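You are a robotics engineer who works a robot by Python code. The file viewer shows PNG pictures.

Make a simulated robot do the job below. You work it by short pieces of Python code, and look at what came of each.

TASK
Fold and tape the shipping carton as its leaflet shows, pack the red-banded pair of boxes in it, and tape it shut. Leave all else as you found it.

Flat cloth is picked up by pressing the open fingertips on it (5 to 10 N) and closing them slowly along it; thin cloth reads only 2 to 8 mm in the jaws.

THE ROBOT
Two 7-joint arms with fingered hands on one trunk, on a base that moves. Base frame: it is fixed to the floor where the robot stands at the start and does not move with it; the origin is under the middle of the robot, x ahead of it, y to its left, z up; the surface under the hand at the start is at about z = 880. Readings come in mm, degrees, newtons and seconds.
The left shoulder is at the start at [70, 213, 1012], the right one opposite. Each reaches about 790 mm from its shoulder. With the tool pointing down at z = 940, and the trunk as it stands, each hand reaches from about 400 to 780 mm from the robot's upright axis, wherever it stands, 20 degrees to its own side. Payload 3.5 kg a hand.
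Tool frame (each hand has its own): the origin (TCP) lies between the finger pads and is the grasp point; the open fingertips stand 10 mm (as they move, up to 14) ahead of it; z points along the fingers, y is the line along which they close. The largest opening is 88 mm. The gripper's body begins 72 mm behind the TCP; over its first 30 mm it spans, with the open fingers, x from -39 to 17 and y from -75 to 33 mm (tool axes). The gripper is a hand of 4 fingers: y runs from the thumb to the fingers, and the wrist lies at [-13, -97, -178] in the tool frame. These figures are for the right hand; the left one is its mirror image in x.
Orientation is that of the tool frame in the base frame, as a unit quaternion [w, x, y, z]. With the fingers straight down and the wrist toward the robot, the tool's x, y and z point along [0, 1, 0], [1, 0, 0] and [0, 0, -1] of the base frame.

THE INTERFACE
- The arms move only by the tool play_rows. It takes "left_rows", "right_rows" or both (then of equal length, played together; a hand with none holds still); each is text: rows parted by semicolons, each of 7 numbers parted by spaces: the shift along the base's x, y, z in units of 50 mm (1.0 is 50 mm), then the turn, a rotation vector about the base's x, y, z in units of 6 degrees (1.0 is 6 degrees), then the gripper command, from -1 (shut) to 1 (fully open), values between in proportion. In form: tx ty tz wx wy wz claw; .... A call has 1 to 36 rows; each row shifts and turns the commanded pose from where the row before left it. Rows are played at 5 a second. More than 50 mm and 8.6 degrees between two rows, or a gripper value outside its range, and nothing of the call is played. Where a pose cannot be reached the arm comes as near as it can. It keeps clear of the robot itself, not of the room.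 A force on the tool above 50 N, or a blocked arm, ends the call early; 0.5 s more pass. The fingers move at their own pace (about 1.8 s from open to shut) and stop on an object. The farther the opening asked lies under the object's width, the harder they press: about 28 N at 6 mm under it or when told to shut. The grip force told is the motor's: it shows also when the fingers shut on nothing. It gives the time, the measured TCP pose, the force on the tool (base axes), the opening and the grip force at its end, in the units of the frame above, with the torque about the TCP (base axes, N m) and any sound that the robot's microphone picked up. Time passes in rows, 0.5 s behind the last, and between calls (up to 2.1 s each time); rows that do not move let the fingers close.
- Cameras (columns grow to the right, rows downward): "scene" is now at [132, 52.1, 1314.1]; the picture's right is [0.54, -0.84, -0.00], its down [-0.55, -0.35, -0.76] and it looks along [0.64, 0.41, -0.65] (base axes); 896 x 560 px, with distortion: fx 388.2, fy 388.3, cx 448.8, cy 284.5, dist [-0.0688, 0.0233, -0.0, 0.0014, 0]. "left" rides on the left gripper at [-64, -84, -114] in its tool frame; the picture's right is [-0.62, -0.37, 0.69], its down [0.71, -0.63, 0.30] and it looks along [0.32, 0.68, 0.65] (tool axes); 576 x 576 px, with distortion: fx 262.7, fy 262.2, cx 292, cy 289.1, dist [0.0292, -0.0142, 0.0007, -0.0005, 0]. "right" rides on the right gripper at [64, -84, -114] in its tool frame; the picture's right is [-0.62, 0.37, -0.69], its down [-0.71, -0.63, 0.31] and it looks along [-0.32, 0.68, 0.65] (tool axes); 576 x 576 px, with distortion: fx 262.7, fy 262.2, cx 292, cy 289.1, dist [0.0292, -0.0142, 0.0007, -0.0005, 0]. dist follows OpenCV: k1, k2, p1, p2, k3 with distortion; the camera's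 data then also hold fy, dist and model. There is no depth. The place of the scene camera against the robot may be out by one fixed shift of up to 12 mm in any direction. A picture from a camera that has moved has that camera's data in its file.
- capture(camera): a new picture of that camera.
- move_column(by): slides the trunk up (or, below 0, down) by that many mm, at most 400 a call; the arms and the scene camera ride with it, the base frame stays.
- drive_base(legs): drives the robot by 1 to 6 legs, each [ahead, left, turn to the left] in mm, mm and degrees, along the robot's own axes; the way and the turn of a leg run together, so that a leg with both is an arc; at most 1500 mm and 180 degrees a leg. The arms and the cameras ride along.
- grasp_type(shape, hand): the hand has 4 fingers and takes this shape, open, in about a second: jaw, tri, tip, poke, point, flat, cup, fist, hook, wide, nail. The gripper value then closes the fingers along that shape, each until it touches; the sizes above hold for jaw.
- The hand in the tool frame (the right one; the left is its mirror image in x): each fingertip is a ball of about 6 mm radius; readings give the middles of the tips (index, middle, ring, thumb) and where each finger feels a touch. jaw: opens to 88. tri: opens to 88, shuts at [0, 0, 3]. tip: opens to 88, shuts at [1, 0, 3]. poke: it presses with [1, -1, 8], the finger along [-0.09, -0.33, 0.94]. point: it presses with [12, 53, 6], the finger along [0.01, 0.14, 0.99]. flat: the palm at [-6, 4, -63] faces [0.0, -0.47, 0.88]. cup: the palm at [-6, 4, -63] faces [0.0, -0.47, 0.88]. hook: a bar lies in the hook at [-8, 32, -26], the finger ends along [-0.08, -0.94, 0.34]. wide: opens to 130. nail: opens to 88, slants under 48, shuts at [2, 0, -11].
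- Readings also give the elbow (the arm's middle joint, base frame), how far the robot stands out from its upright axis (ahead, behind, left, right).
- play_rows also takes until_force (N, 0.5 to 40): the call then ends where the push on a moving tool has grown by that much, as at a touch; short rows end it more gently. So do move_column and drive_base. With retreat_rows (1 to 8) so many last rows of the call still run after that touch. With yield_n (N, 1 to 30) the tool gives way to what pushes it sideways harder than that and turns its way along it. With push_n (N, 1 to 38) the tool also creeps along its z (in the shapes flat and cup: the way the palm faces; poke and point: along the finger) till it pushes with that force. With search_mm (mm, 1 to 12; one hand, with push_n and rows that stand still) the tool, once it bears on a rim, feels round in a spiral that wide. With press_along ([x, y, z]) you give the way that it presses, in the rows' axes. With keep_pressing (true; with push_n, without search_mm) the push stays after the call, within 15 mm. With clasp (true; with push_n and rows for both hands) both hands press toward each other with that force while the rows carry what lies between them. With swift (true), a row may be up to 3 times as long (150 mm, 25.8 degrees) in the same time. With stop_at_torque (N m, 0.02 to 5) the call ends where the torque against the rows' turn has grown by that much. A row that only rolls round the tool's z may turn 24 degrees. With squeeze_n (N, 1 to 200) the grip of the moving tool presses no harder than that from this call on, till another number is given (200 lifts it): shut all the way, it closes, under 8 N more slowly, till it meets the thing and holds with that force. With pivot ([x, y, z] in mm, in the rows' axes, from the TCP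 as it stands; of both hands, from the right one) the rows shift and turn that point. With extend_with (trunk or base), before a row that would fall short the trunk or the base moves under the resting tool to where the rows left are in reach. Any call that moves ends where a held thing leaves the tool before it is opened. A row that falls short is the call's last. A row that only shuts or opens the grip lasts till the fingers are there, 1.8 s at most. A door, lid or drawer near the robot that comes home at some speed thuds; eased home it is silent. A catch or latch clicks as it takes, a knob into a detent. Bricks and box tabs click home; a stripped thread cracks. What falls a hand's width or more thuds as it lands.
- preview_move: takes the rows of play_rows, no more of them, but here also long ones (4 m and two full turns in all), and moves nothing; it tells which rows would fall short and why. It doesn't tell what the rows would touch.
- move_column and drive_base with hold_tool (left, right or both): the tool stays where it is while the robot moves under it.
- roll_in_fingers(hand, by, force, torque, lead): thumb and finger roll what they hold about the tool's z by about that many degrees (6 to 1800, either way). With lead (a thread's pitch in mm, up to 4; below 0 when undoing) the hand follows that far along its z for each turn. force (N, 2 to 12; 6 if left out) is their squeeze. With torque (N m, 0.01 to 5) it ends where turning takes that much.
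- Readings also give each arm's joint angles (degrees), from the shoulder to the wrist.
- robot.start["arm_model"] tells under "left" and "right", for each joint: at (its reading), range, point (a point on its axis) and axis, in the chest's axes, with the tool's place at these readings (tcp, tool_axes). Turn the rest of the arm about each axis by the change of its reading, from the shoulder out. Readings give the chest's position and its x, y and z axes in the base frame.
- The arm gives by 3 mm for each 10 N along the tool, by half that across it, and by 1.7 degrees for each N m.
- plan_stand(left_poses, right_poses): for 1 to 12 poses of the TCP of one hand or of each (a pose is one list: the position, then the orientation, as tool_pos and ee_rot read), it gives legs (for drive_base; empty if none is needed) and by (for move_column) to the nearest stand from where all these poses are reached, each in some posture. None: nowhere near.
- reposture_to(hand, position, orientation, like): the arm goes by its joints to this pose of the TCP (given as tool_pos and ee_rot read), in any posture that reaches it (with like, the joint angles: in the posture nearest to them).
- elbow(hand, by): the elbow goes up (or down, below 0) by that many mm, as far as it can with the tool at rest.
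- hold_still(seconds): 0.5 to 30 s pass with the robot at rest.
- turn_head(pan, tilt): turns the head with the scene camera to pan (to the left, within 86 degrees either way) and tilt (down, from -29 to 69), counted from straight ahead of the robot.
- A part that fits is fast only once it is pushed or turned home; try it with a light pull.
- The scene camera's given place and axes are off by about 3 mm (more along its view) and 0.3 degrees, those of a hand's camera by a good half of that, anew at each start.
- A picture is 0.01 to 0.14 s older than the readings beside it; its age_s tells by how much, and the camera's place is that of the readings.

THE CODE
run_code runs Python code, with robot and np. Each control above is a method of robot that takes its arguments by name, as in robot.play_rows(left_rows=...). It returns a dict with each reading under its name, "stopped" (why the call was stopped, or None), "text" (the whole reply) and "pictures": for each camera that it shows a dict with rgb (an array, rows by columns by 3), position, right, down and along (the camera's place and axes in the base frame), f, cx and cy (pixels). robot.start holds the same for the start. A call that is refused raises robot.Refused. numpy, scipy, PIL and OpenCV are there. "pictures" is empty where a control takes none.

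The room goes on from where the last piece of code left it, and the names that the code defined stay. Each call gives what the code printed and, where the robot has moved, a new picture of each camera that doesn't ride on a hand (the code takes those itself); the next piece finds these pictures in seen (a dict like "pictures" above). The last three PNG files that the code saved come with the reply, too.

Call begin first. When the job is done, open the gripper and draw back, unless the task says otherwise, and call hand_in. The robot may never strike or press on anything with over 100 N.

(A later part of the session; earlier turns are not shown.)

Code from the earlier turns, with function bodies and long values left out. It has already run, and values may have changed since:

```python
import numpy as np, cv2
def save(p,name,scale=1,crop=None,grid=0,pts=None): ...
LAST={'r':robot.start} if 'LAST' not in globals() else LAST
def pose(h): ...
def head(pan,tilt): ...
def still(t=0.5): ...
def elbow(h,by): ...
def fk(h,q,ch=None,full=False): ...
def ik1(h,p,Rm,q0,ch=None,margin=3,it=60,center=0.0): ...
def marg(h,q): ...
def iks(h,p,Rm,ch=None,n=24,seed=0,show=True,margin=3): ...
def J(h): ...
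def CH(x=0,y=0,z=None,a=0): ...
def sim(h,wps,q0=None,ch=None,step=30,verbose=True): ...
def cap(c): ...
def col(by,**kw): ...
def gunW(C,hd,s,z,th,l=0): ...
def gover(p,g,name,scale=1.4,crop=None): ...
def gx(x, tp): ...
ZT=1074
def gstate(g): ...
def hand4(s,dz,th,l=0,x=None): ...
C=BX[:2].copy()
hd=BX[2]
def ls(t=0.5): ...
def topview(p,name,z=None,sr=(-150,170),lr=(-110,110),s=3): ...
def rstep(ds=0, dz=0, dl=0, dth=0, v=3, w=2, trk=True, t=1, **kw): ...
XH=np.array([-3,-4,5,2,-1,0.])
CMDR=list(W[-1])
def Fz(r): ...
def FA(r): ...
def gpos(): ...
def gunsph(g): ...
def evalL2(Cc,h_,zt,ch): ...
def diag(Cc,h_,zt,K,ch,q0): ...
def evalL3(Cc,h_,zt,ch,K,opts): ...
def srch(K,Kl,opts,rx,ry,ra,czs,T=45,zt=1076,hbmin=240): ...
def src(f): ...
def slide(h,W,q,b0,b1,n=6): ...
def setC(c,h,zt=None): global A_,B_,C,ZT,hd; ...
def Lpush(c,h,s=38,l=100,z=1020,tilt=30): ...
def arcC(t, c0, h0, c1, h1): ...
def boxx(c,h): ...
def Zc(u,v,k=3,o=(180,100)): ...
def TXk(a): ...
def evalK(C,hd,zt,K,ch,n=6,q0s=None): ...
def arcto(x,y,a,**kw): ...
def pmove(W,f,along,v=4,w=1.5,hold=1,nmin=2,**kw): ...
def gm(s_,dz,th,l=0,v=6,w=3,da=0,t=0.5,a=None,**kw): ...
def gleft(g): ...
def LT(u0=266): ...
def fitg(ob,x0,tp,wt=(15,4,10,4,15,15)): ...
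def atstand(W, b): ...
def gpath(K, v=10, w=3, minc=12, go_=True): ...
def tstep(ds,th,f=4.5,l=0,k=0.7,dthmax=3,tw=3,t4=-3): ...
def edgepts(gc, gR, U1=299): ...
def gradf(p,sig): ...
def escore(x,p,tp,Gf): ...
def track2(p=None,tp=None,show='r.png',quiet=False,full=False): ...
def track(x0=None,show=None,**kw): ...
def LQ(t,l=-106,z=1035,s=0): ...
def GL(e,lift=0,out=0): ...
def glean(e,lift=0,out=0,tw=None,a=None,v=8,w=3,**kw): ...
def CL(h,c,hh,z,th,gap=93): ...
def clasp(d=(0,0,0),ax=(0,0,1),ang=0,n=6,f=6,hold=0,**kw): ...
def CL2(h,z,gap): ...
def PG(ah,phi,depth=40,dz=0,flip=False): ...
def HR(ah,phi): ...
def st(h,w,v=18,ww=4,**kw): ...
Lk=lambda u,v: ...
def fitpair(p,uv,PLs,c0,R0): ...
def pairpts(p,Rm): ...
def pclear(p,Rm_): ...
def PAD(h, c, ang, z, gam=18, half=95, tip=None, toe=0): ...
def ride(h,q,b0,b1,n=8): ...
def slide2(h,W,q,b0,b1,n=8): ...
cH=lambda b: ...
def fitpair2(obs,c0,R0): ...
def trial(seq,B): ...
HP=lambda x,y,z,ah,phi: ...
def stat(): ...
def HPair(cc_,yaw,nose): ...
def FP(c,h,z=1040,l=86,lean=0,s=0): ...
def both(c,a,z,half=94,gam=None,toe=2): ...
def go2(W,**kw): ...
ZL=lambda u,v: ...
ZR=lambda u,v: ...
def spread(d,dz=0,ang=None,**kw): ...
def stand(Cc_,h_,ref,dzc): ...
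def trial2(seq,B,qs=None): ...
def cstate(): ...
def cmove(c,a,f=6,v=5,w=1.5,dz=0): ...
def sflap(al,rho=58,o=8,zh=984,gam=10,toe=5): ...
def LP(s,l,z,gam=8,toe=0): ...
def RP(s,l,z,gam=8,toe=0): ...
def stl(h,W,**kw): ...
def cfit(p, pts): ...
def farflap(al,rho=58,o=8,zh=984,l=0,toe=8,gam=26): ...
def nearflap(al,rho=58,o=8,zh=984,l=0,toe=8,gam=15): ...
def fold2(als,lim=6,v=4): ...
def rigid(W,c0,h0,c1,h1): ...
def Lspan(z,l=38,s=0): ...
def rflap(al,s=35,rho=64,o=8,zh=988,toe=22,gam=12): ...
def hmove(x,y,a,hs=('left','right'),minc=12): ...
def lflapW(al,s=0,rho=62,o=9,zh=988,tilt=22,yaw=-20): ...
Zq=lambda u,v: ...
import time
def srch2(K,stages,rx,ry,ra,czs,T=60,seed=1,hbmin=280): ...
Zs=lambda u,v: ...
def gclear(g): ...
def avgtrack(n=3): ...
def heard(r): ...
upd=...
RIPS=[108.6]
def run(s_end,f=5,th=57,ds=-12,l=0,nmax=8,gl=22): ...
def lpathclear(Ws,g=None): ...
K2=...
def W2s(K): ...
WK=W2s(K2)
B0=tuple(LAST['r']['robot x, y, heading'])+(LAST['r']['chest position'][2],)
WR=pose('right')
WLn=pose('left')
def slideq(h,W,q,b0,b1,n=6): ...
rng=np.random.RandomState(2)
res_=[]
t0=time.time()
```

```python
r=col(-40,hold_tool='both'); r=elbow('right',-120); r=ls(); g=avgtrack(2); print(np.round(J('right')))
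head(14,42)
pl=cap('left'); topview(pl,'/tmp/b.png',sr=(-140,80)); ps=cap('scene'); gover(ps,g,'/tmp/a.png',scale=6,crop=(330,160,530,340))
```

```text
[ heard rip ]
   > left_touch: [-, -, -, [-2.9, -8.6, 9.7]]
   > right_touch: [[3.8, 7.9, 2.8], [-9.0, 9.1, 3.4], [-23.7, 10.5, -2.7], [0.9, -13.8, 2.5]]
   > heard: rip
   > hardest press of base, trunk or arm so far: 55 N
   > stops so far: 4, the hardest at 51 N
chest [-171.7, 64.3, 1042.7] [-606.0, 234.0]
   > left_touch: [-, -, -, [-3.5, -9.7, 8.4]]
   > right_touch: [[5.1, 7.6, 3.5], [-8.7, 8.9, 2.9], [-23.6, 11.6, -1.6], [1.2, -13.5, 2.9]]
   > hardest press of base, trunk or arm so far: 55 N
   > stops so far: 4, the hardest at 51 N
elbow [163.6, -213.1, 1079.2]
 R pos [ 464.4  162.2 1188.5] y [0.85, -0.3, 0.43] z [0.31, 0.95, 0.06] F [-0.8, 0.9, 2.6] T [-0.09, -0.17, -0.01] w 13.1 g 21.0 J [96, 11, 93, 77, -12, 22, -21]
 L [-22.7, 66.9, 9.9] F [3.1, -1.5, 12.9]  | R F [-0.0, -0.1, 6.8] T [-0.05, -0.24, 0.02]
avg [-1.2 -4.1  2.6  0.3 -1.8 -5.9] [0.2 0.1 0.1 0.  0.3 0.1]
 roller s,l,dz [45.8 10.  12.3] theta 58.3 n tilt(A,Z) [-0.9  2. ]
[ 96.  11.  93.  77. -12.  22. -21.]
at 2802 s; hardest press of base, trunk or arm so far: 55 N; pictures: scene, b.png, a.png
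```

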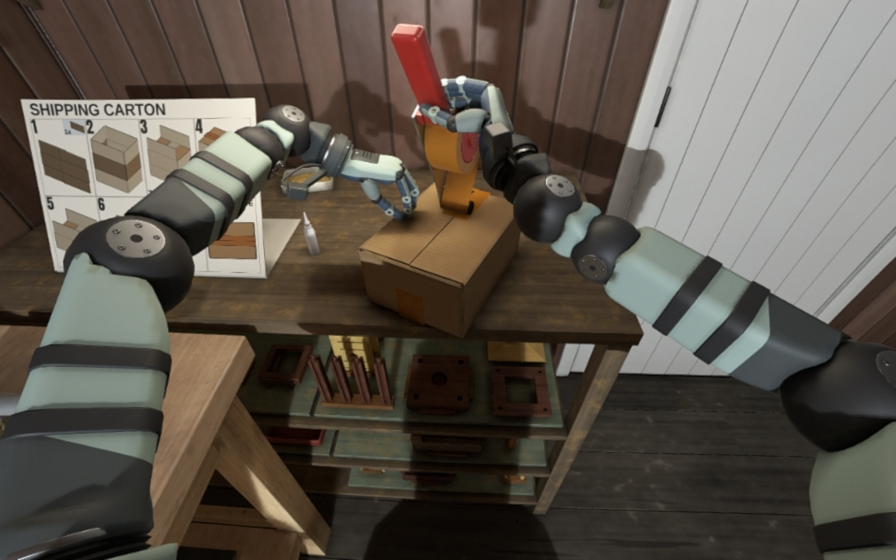

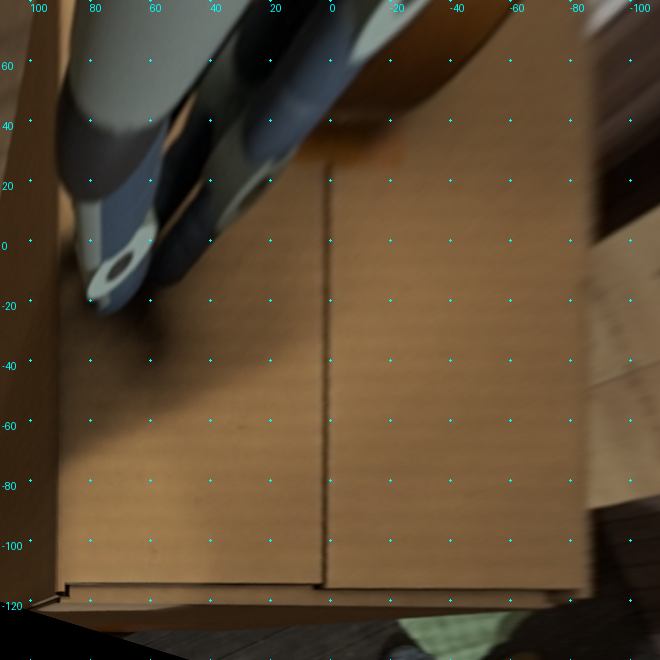

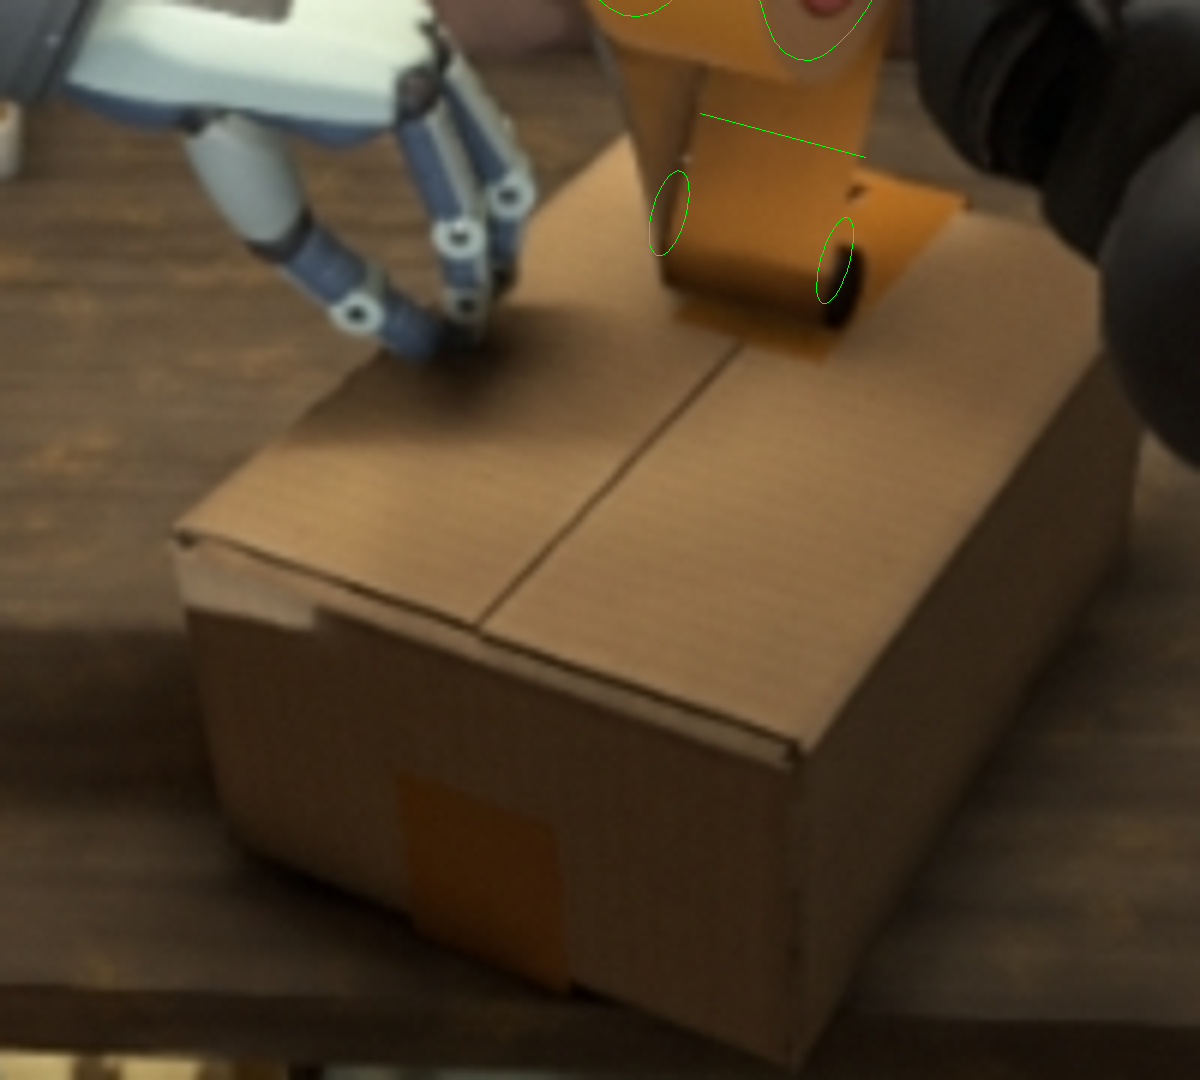

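```python
RIPS.append(40.)
run(-25,f=3.5,ds=-13,l=2,nmax=8,gl=6)
ps=cap('scene'); save(ps,'/tmp/a.png',scale=5,crop=(310,130,540,340))
```

```text
L [-22.4, 68.3, 9.4] F [1.6, 0.4, 12.3]  | R F [0.5, 0.1, 4.5] T [0.0, -0.19, 0.01]
inhand [-0.9 -3.8  3.6  0.2 -2.  -6.3] sc 42  roller s,l,dz [33.8  8.8 11.4] theta 56.7 n tilt(A,Z) [-0.7  1.4]
    -> None gleft 32 [97, 12, 92, 81, -14, 26, -23]
 L [-22.6, 68.1, 9.4] F [1.0, -0.6, 12.6]  | R F [0.7, 0.3, 5.0] T [-0.02, -0.24, 0.06]
inhand [-2.2 -4.   3.5  0.4 -2.1 -7.4] sc 42  roller s,l,dz [25.7  8.4 11.1] theta 55.5 n tilt(A,Z) [-0.8  1.2]
    -> None gleft 27 [97, 13, 92, 84, -14, 28, -23]
   [ heard rip ]
 L [-22.6, 68.0, 9.5] F [1.6, -0.3, 12.2]  | R F [-0.1, 0.3, 6.0] T [0.01, -0.34, 0.01]
inhand [-3.6 -4.   3.2  0.3 -3.  -8.2] sc 39  roller s,l,dz [15.6  4.   9.7] theta 56.3 n tilt(A,Z) [-0.4  0.4]
    -> rip gleft 25 [97, 13, 92, 87, -12, 30, -22]
   [ heard rip ]
 L [-22.5, 68.0, 9.5] F [1.2, -0.5, 12.2]  | R F [0.4, -0.0, 5.4] T [-0.0, -0.36, -0.01]
inhand [-0.7 -3.4  2.4 -0.  -2.  -8.4] sc 38  roller s,l,dz [ 2.4  4.5 10.8] theta 56.6 n tilt(A,Z) [-0.1  1.2]
    -> None gleft 23 [98, 14, 92, 90, -12, 34, -21]
 L [-22.5, 68.0, 9.5] F [1.9, -0.1, 12.0]  | R F [0.9, -0.3, 6.8] T [0.0, -0.4, -0.04]
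inhand [ -0.5  -3.9   4.7  -0.1   0.3 -11.8] sc 33  roller s,l,dz [-0.8 15.8 14.8] theta 54.0 n tilt(A,Z) [-1.4  3.3]
    -> None gleft 17 [98, 14, 93, 92, -10, 35, -20]
   [ heard rip ]
 L [-22.5, 68.0, 9.5] F [1.6, -0.4, 12.3]  | R F [0.9, 0.4, 6.5] T [0.02, -0.41, -0.01]
inhand [-3.6 -3.   4.2  0.2 -1.6 -9.8] sc 35  roller s,l,dz [-19.1   8.8   9.6] theta 58.7 n tilt(A,Z) [-0.9  1.7]
    -> rip gleft 17 [98, 14, 95, 93, -7, 37, -17]
   [ heard rip ]
 L [-22.5, 68.0, 9.5] F [1.4, 0.2, 12.4]  | R F [0.7, 0.2, 5.8] T [0.01, -0.34, 0.04]
inhand [ 0.2 -3.6  3.   0.2 -2.2 -8.2] sc 35  roller s,l,dz [-38.    5.3  11.4] theta 58.4 n tilt(A,Z) [-0.8  1.1]
    -> rip gleft 20 [99, 14, 94, 96, -9, 40, -19]
[108.6, np.float64(99.9), np.float64(76.1), np.float64(55.9), 40.0, np.float64(15.6), np.float64(-19.1), np.float64(-38.0)]
at 2814 s; hardest press of base, trunk or arm so far: 55 N; pictures: scene, a.png
```

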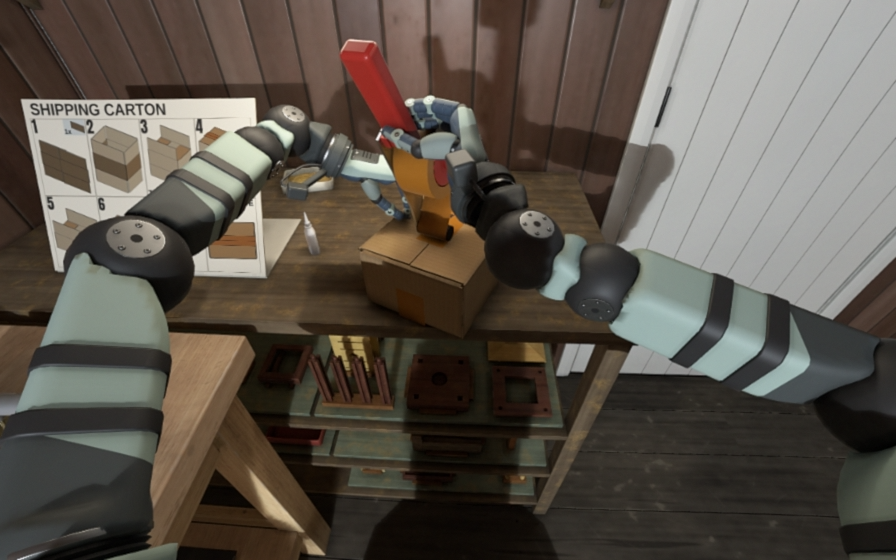

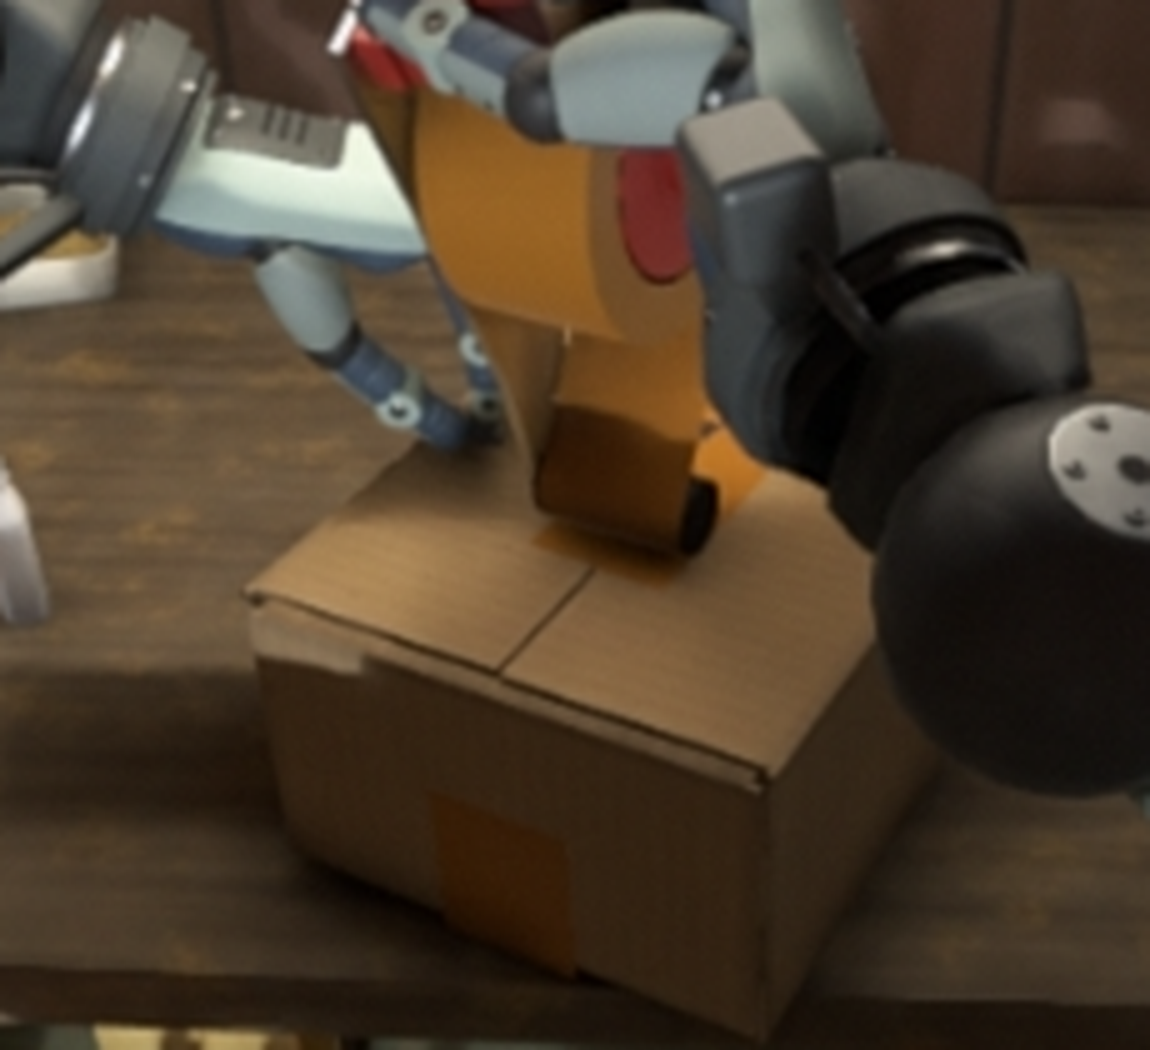

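```python
RIPS.append(-40.)
run(-86,f=3.5,ds=-12,l=4,nmax=6,gl=6)
ps=cap('scene'); save(ps,'/tmp/a.png',scale=5,crop=(310,130,540,340)); pl=cap('left'); topview(pl,'/tmp/b.png',sr=(-140,80))
```

```text
L [-22.5, 68.0, 9.5] F [1.2, 0.1, 12.3]  | R F [0.7, -0.6, 5.7] T [-0.03, -0.33, -0.03]
inhand [-0.3 -2.9  3.3 -0.7 -4.4 -7.7] sc 35  roller s,l,dz [-52.1   1.2  10.7] theta 57.9 n tilt(A,Z) [ 1.  -0.5]
    -> None gleft 22 [99, 14, 92, 99, -11, 42, -21]
   [ heard rip ]
 L [-22.5, 68.0, 9.5] F [1.3, 0.0, 12.1]  | R F [0.6, -0.2, 5.3] T [0.02, -0.31, -0.01]
inhand [-0.5 -3.5  2.6 -0.1 -2.7 -7. ] sc 36  roller s,l,dz [-66.5   3.7   9.4] theta 57.6 n tilt(A,Z) [-0.2  0. ]
    -> rip gleft 25 [100, 14, 92, 101, -11, 45, -22]
 L [-22.5, 68.0, 9.5] F [1.9, 0.1, 11.8]  | R F [-0.1, -0.3, 6.2] T [0.03, -0.35, 0.02]
inhand [-0.7 -1.8  4.  -0.4 -3.6 -7.8] sc 38  roller s,l,dz [-76.    1.3  11.4] theta 56.3 n tilt(A,Z) [ 0.4 -0.6]
    -> None gleft 31 [100, 13, 91, 104, -13, 47, -23]
   [ heard rip ]
 L [-22.5, 68.1, 9.5] F [2.0, -0.1, 12.1]  | R F [0.5, 0.2, 5.7] T [-0.01, -0.31, 0.04]
inhand [ 0.5 -3.7  5.3 -0.2 -4.2 -7.7] sc 40  roller s,l,dz [-88.8   1.2  10.8] theta 57.0 n tilt(A,Z) [ 0.4 -1.3]
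    -> rip gleft 35 [101, 13, 92, 105, -12, 50, -22]
[108.6, np.float64(99.9), np.float64(76.1), np.float64(55.9), 40.0, np.float64(15.6), np.float64(-19.1), np.float64(-38.0), -40.0, np.float64(-66.5), np.float64(-88.8)]
at 2821 s; hardest press of base, trunk or arm so far: 55 N; pictures: scene, a.png, b.png
```

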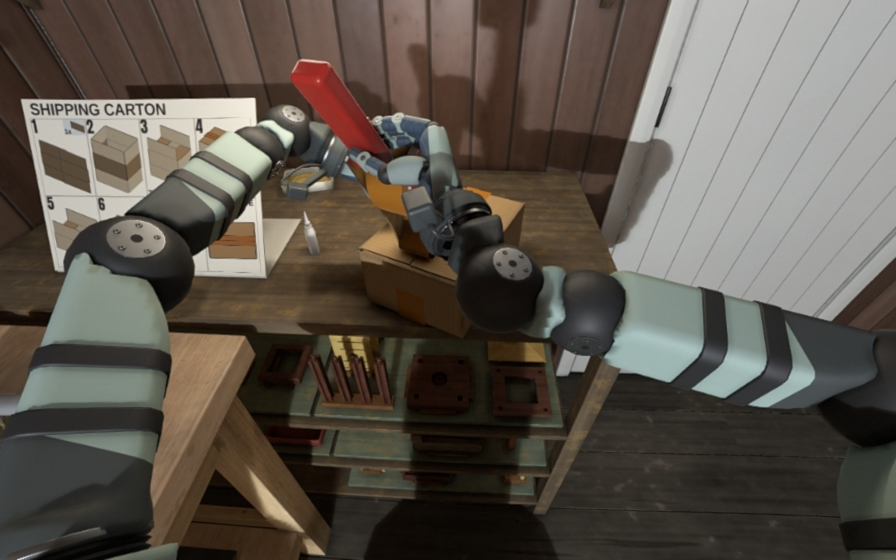

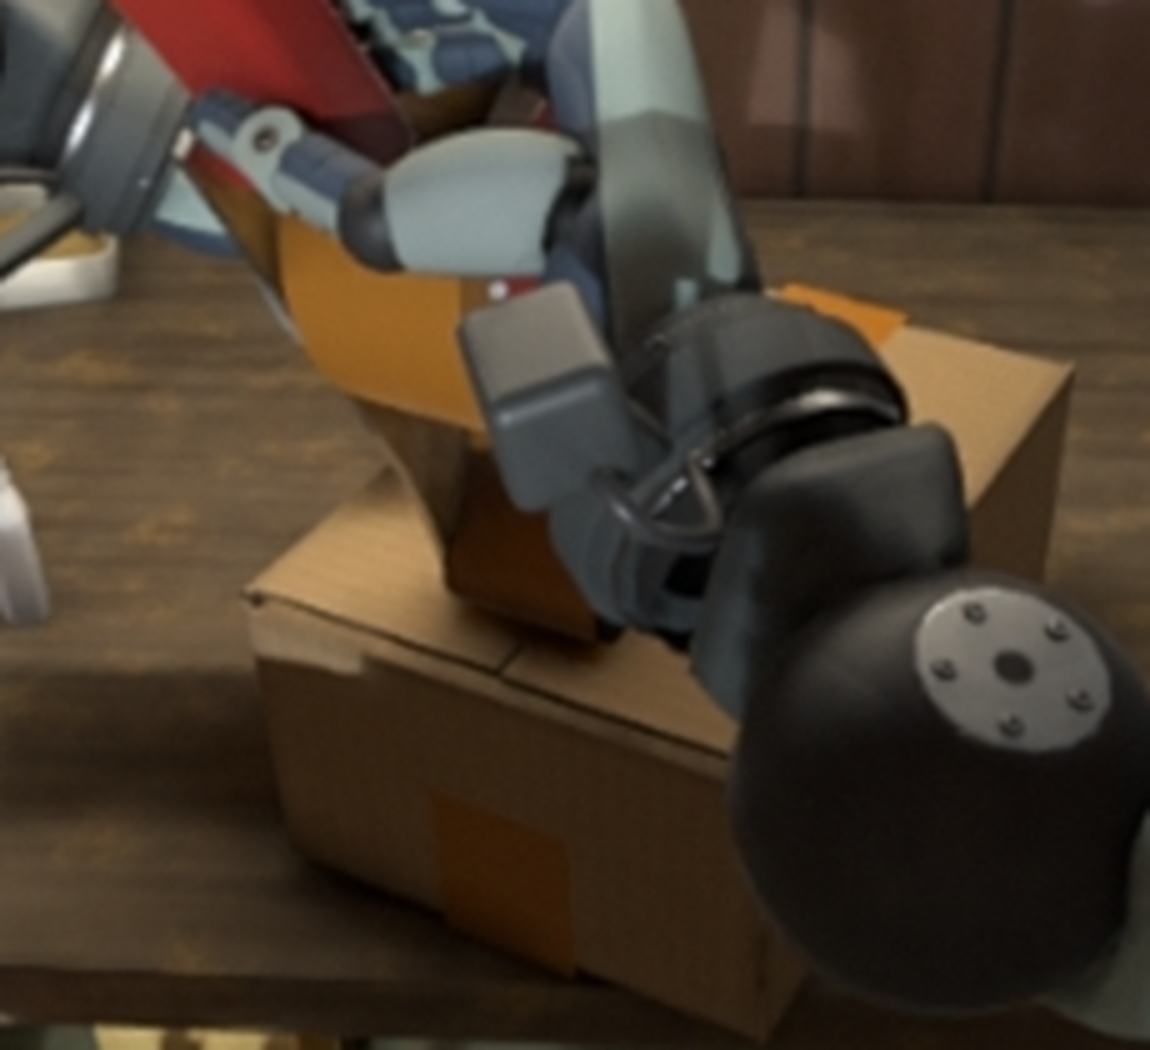

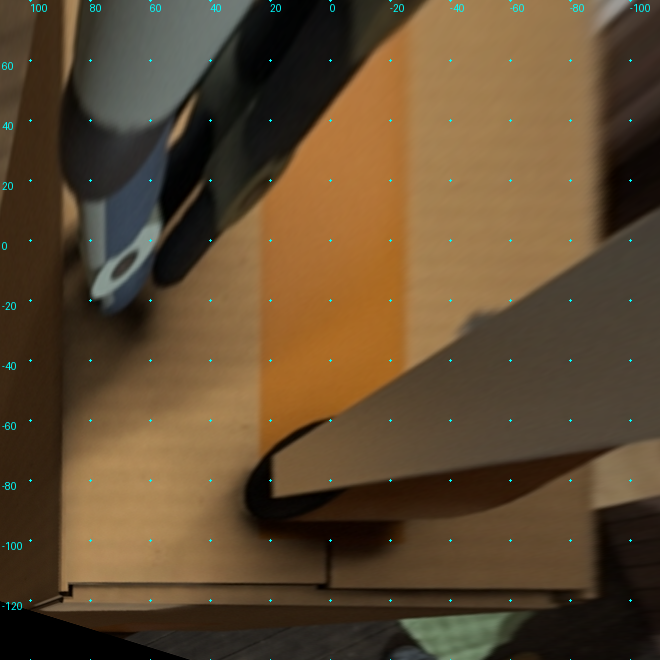

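```python
for ds in (-10,-8,-4):
    h=tstep(ds,56,f=3.5,l=2); print(h)
    if h: break
pl=cap('left'); topview(pl,'/tmp/b.png',sr=(-150,0),s=4)
```

```text
L [-22.6, 67.9, 9.5] F [1.4, -0.1, 12.4]  | R F [0.4, 0.4, 6.2] T [0.03, -0.39, 0.03]
inhand [ 0.2 -4.5  4.9 -0.1 -4.3 -7.9] sc 39  roller s,l,dz [-98.6  -3.   10.3] theta 56.2 n tilt(A,Z) [ 0.4 -1.5]
None
   [ heard rip ]
 L [-22.6, 67.9, 9.6] F [1.3, -0.1, 12.7]  | R F [0.5, 0.4, 4.9] T [0.01, -0.34, -0.01]
inhand [-0.5 -2.4  3.5 -0.2 -3.8 -7.8] sc 41  roller s,l,dz [-104.6   -2.6   10.4] theta 55.7 n tilt(A,Z) [ 0.8 -0.9]
rip
at 2825 s; hardest press of base, trunk or arm so far: 55 N; pictures: scene, b.png
```

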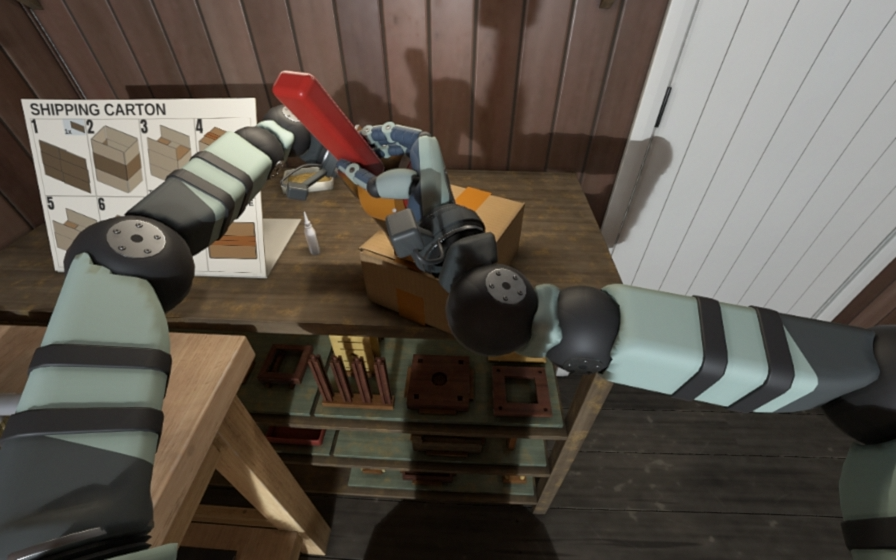

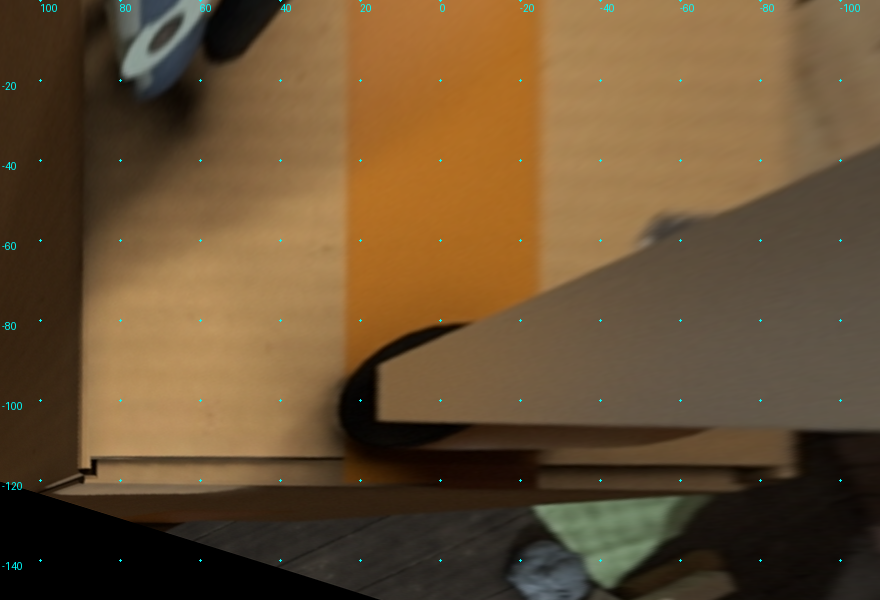

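```python
for i in range(4):
    r=rstep(dth=-4)
    if Fz(r)<1.8: break
print(np.round(J('right')))
```

```text
L [-22.8, 68.0, 9.5] F [1.6, 0.1, 12.0]  | R F [-0.9, -0.1, 6.8] T [0.01, -0.23, 0.02]
inhand [-0.4 -2.8  4.3 -0.1 -3.1 -3.6] sc 42  roller s,l,dz [-105.5   -0.8   10.4] theta 56.0 n tilt(A,Z) [ 0.2 -0.5]
 L [-22.6, 68.0, 9.5] F [0.9, 0.2, 12.7]  | R F [0.5, 0.0, 2.7] T [0.03, -0.05, 0.0]
inhand [ 0.7 -2.2  3.8 -0.2 -2.5 -0.9] sc 43  roller s,l,dz [-103.8    1.9   11.3] theta 55.1 n tilt(A,Z) [0.2 0. ]
 L [-22.7, 68.0, 9.5] F [1.0, -0.4, 12.7]  | R F [0.0, -0.1, 1.6] T [0.04, 0.06, -0.01]
inhand [ 1.4 -3.3  3.9  0.1 -3.   4.3] sc 46  roller s,l,dz [-106.6   -0.2   10.3] theta 56.0 n tilt(A,Z) [ 0.1 -0.5]
[106.  12.  80. 107. -33.  48. -39.]
at 2831 s; hardest press of base, trunk or arm so far: 55 N; pictures: scene
```

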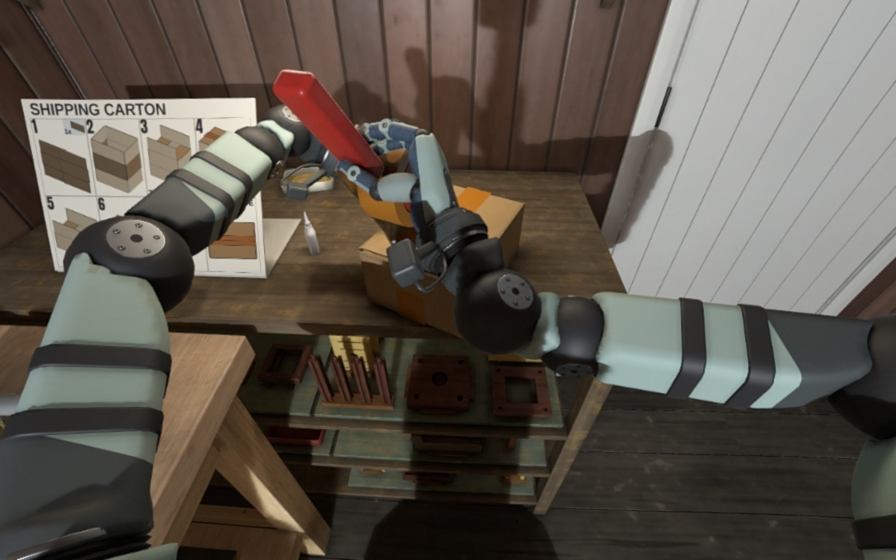

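```python
r=elbow('right',-60); CMDR[:]=list(pose('right'))
q=J('right')
for k in [(-107,10.5,42),(-107,10.5,28),(-107,10.5,13),(-110,10.5,0),(-117,10,-11),(-120,10,-21),(-134,-3,-27),(-136,-53,-27)]:
    x=np.array(XH,float); x[5]=4.5; q,e,m,mc=sim('right',[hand4(*k,0,x)],q,verbose=False); print(k,round(e),round(m),np.round(q).astype(int).tolist())
for k in [(-107,10.5,42),(-107,10.5,28)]: r=gm(*k,a=4.5,v=6,w=2)
```

```text
> left_touch: [-, -, -, [-2.9, -8.6, 8.9]]
   > right_touch: [[4.0, 9.3, 3.4], [-8.4, 7.5, 3.2], [-22.9, 7.8, -2.1], [1.0, -13.7, 2.4]]
   > hardest press of base, trunk or arm so far: 55 N
   > stops so far: 4, the hardest at 51 N
elbow [164.8, -219.9, 1062.4]
 R pos [ 313.1  213.2 1180.9] y [0.74, -0.26, 0.62] z [0.31, 0.95, 0.03] F [-0.2, -0.1, -2.3] T [0.04, 0.08, -0.03] w 13.1 g 20.9 J [94, 12, 92, 107, -28, 45, -50]
(-107, 10.5, 42) 0 31 [94, 8, 80, 109, -50, 39, -72]
(-107, 10.5, 28) 0 24 [90, 6, 74, 109, -60, 28, -91]
(-107, 10.5, 13) 0 21 [85, 5, 69, 107, -63, 15, -106]
(-110, 10.5, 0) 0 21 [81, 5, 65, 104, -62, 3, -116]
(-117, 10, -11) 0 23 [78, 5, 62, 100, -61, -7, -124]
(-120, 10, -21) 0 24 [77, 5, 60, 95, -59, -15, -130]
(-134, -3, -27) 0 25 [74, 4, 58, 91, -59, -20, -135]
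(-136, -53, -27) 0 24 [66, 3, 58, 83, -60, -26, -136]
 L [-22.6, 68.3, 9.5] F [1.2, -0.1, 12.7]  | R F [-0.1, 0.0, 0.8] T [0.0, 0.18, -0.01]
inhand [ 1.1 -2.7  3.1  0.5 -3.2  4.2] sc 52  roller s,l,dz [-103.9   -1.7   12.2] theta 41.7 n tilt(A,Z) [ 0.2 -0.5]
   J [93, 9, 81, 110, -49, 39, -73] [167.2, -202.1, 1054.2]
 L [-22.5, 68.1, 9.6] F [1.3, -0.8, 12.5]  | R F [-0.7, -0.2, 1.2] T [-0.04, 0.15, 0.0]
inhand [ 1.5 -2.6  2.7  0.2 -3.9  4.2] sc 52  roller s,l,dz [-107.5   -2.6   11.2] theta 27.6 n tilt(A,Z) [0.5 0. ]
   J [89, 6, 74, 110, -61, 27, -93] [166.2, -190.5, 1029.4]
at 2838 s; hardest press of base, trunk or arm so far: 55 N; pictures: scene
```

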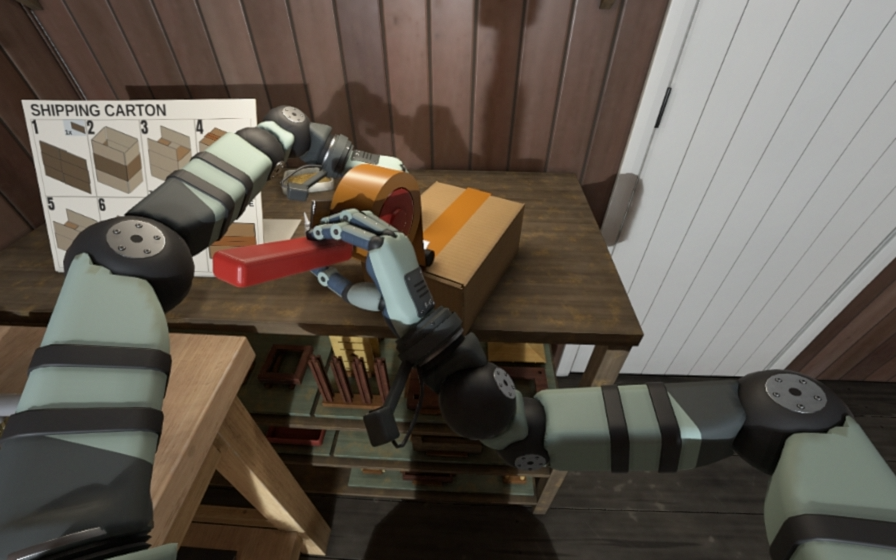

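```python
for k in [(-107,10.5,13),(-110,10.5,0),(-115,10,-11),(-119,9,-21)]:
    r=gm(*k,l=0,a=4.5,v=6,w=2); print('   gleft',gleft(gx(XH,pose('right'))))
pl=cap('left'); save(pl,'/tmp/b.png',scale=1.5)
```

```text
L [-22.7, 68.0, 9.6] F [1.2, -1.1, 12.8]  | R F [-0.1, -0.4, 0.9] T [0.02, 0.15, 0.01]
inhand [-0.  -2.6  3.6  0.4 -3.5  4.2] sc 53  roller s,l,dz [-105.2    2.7   10.5] theta 12.8 n tilt(A,Z) [-0.5 -0. ]
   J [86, 4, 66, 106, -66, 14, -104] [167.5, -181.2, 1012.9]
   gleft 5
 L [-22.7, 68.0, 9.6] F [0.6, -0.8, 12.9]  | R F [-0.0, 0.2, 1.2] T [0.04, 0.11, -0.01]
inhand [-0.8 -1.5  2.1  0.3 -2.7  4.7] sc 53  roller s,l,dz [-110.1    0.2   12.3] theta 0.1 n tilt(A,Z) [-0.9 -0.2]
   J [85, 3, 60, 103, -68, 5, -114] [166.9, -175.9, 1005.0]
   gleft 26
 L [-22.7, 68.0, 9.6] F [0.9, -0.5, 13.2]  | R F [0.3, -0.1, 0.5] T [-0.0, 0.1, -0.01]
inhand [-2.3 -2.9  4.9  0.2 -2.6  4. ] sc 58  roller s,l,dz [-112.3    1.4   11. ] theta -11.7 n tilt(A,Z) [-0.   0.3]
   J [83, 1, 54, 98, -70, -3, -121] [165.2, -168.9, 991.1]
   gleft 72
 L [-22.7, 68.0, 9.6] F [1.3, -0.5, 12.9]  | R F [0.1, 0.1, 0.6] T [-0.02, 0.14, -0.03]
inhand [-0.3 -1.6  4.4  0.4 -2.7  4.5] sc 56  roller s,l,dz [-120.6    0.1    9.7] theta -20.6 n tilt(A,Z) [0. 0.]
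   J [82, 0, 50, 93, -71, -9, -126] [164.2, -165.4, 983.4]
   gleft 84
at 2847 s; hardest press of base, trunk or arm so far: 55 N; pictures: scene, b.png
```

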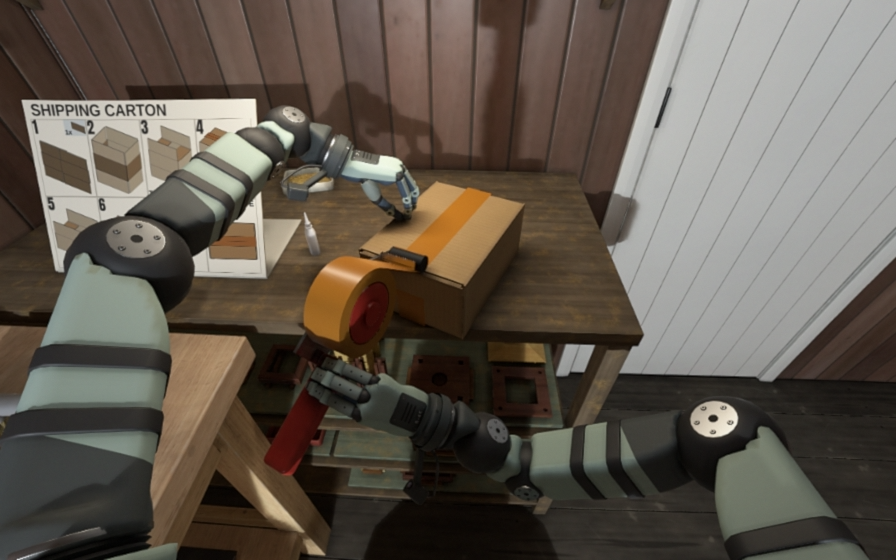

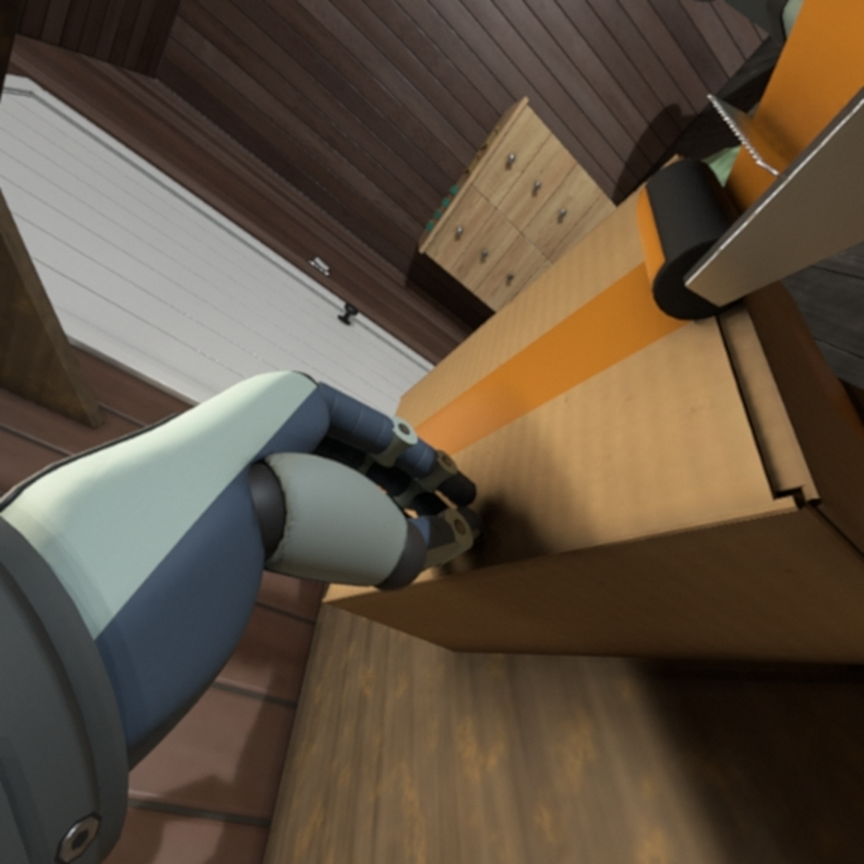

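```python
for k in [(-126,7.5,-26),(-131,2,-27),(-133.5,-6,-27)]:
    r=gm(*k,l=0,a=4.5,v=4,w=2)
pl=cap('left'); save(pl,'/tmp/b.png',scale=1.5)
```

```text
L [-22.6, 68.0, 9.6] F [0.9, -0.2, 12.9]  | R F [-0.2, 0.1, 0.3] T [0.02, 0.18, -0.01]
inhand [ 0.6 -1.4  4.6  0.5 -2.8  5.1] sc 57  roller s,l,dz [-127.5    0.8    4.7] theta -25.7 n tilt(A,Z) [0.2 0. ]
   J [81, 0, 49, 90, -70, -13, -129] [160.4, -160.7, 977.2]
 L [-22.7, 68.0, 9.6] F [0.9, -0.8, 13.0]  | R F [-0.5, 0.2, 0.4] T [-0.03, 0.11, 0.02]
inhand [-0.  -3.   4.1 -0.  -1.4  4.3] sc 57  roller s,l,dz [-130.5    3.6    4.7] theta -27.5 n tilt(A,Z) [-1.2 -0.4]
   J [81, 0, 48, 90, -71, -13, -130] [161.3, -161.7, 979.1]
 L [-22.7, 68.0, 9.6] F [1.7, -0.7, 12.8]  | R F [-1.9, 0.1, 0.3] T [-0.02, 0.08, 0.03]
inhand [-0.4 -2.1  4.  -0.  -1.   2.2] sc 57  roller s,l,dz [-136.4    2.1    0.2] theta -28.9 n tilt(A,Z) [-0.4 -0.2]
   J [77, 1, 51, 90, -68, -15, -134] [157.4, -166.8, 958.7]
at 2852 s; hardest press of base, trunk or arm so far: 55 N; pictures: scene, b.png
```

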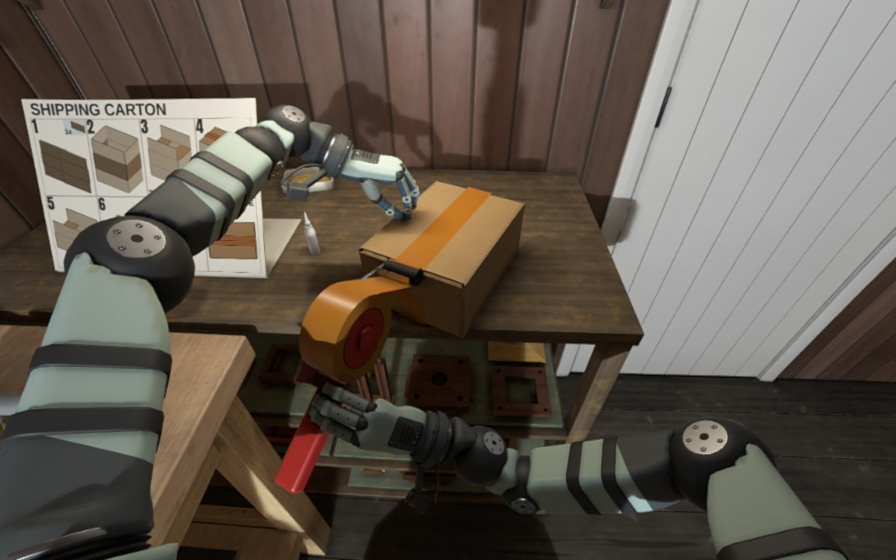

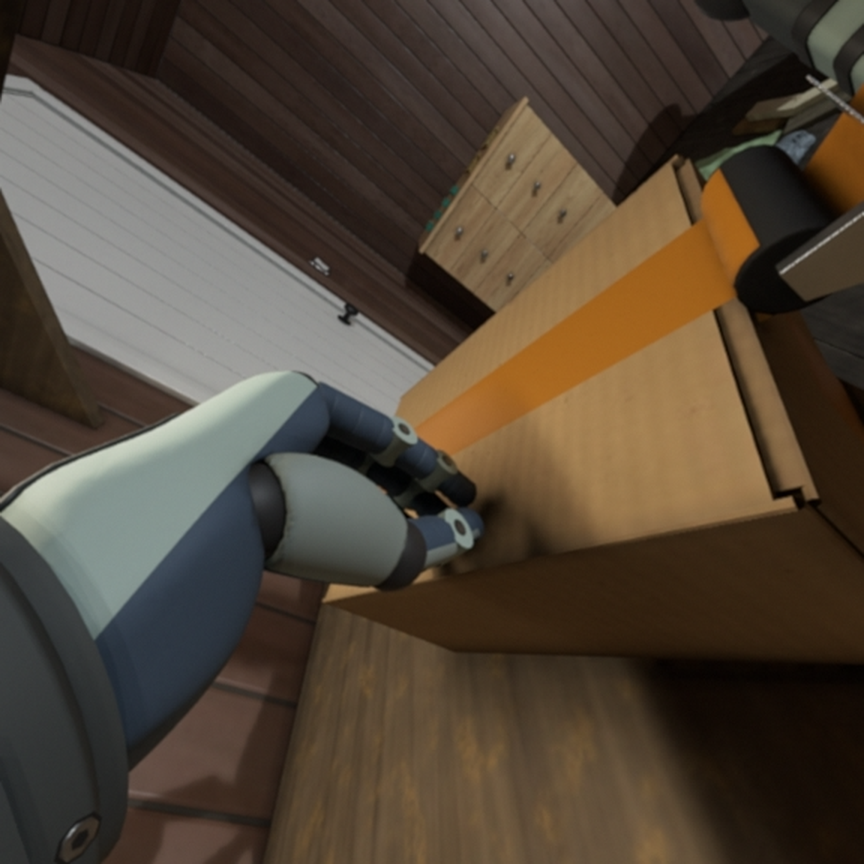

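```python
if '_upd1' not in globals():
    _upd1=upd; HEARD=[]
    def upd(r):
        r=_upd1(r)
        for l_ in r['text'].split('\n'):
            if l_.startswith('heard'): HEARD.append(l_)
        return r
HEARD.clear(); r=LAST['r']; r=still()
for i in range(4):
    F=-FA(r); r=rstep(dz=-6 if F<6 else -4,dth=1.2 if F<3.8 else (-0.6 if F>6 else 0),dl=-0.3*gpos()[0][1])
    print('   ',HEARD)
```

```text
L [-22.8, 68.0, 9.6] F [1.9, 0.4, 12.7]  | R F [-2.5, 0.2, 0.7] T [-0.01, -0.03, 0.02]
inhand [-1.6 -2.3  3.1 -0.1 -1.1  0.4] sc 55  roller s,l,dz [-135.9   -1.3   -2.8] theta -30.0 n tilt(A,Z) [-0.4 -0.2]
    []
   [ heard rip ]
SOUND rip
 L [-23.0, 68.0, 9.4] F [1.7, 0.4, 12.9]  | R F [-3.7, -0.3, -0.0] T [0.01, -0.1, 0.0]
inhand [-0.8 -2.2  4.5  0.3 -2.9  0.3] sc 50  roller s,l,dz [-137.    -5.5  -10.4] theta -29.1 n tilt(A,Z) [1.5 1. ]
    ['heard: rip']
 L [-23.2, 67.9, 9.4] F [1.5, 0.3, 13.1]  | R F [-3.8, -0.2, 0.3] T [-0.0, -0.11, -0.04]
inhand [ 0.1 -1.6  2.5  0.1 -2.3 -1.4] sc 48  roller s,l,dz [-137.3   -2.1  -13. ] theta -29.8 n tilt(A,Z) [0.6 0.4]
    ['heard: rip']
   [ heard rip ]
SOUND rip
 L [-23.2, 68.0, 9.4] F [1.6, 0.7, 12.8]  | R F [-4.5, 0.1, 0.4] T [-0.01, -0.12, -0.01]
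inhand [ 0.6 -1.3  2.8  0.  -2.  -0.7] sc 50  roller s,l,dz [-137.3   -2.   -24.9] theta -28.2 n tilt(A,Z) [0.8 0.4]
    ['heard: rip', 'heard: rip']
at 2860 s; hardest press of base, trunk or arm so far: 55 N; pictures: scene
```

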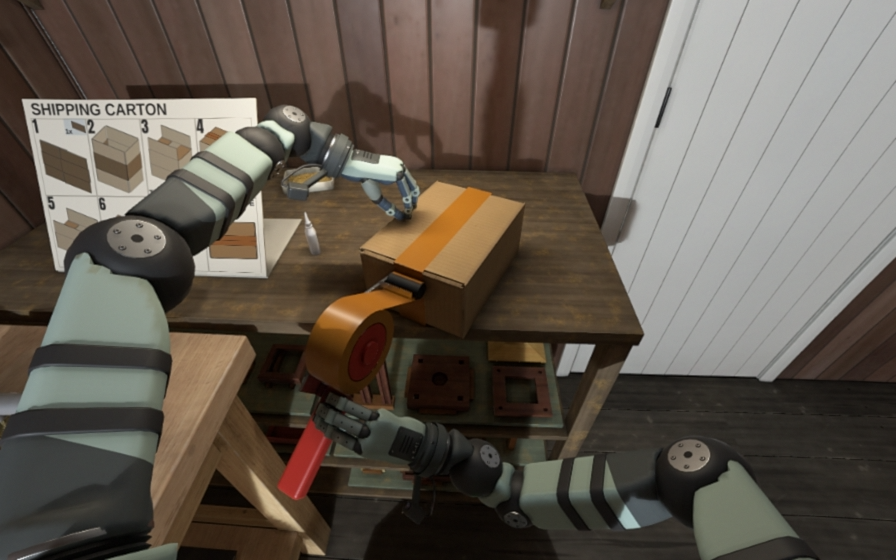

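```python
for i in range(5):
    F=-FA(r); r=rstep(dz=-6 if F<6 else -4,dth=1.2 if F<3.8 else (-0.6 if F>5.5 else 0),dl=-0.3*gpos()[0][1])
    print('   ',HEARD)
    if gpos()[0][2]<-50: break
ps=cap('scene'); save(ps,'/tmp/a.png',scale=5,crop=(310,160,540,370))
```

```text
L [-23.0, 67.8, 9.6] F [2.2, 0.1, 13.0]  | R F [-5.3, 0.1, 0.5] T [-0.04, -0.17, -0.02]
inhand [-0.9 -1.6  4.1  0.3 -2.3 -1. ] sc 50  roller s,l,dz [-135.8   -1.1  -29.2] theta -28.9 n tilt(A,Z) [0.9 0.1]
    ['heard: rip', 'heard: rip']
 L [-23.0, 67.8, 9.6] F [2.3, 0.0, 13.3]  | R F [-5.2, -0.2, 0.2] T [-0.01, -0.22, 0.0]
inhand [-1.2 -1.7  4.1  0.4 -2.7 -1.1] sc 48  roller s,l,dz [-135.3   -0.4  -34. ] theta -29.0 n tilt(A,Z) [1.3 0.2]
    ['heard: rip', 'heard: rip']
 L [-23.0, 67.8, 9.6] F [2.1, 0.1, 13.1]  | R F [-5.0, 0.0, 0.7] T [0.02, -0.21, -0.02]
inhand [-1.7 -2.   3.8 -0.1 -2.3 -0.9] sc 50  roller s,l,dz [-136.    -1.3  -39.6] theta -28.9 n tilt(A,Z) [0.8 0.5]
    ['heard: rip', 'heard: rip']
   [ heard rip ]
SOUND rip
 L [-23.0, 67.8, 9.6] F [2.2, 0.3, 13.1]  | R F [-5.3, -0.1, 0.5] T [-0.0, -0.18, 0.03]
inhand [ 0.2 -0.8  3.9  0.1 -3.1 -1.3] sc 47  roller s,l,dz [-137.    -1.7  -45.8] theta -29.0 n tilt(A,Z) [1.4 0.8]
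    ['heard: rip', 'heard: rip', 'heard: rip']
 L [-23.0, 67.7, 9.6] F [1.9, -0.0, 13.1]  | R F [-4.8, 0.1, 0.3] T [0.01, -0.12, 0.03]
inhand [ 1.1 -1.5  4.5  0.2 -2.4 -0.7] sc 48  roller s,l,dz [-136.5   -0.8  -52.1] theta -28.9 n tilt(A,Z) [1.2 0.4]
    ['heard: rip', 'heard: rip', 'heard: rip']
at 2869 s; hardest press of base, trunk or arm so far: 55 N; pictures: scene, a.png
```

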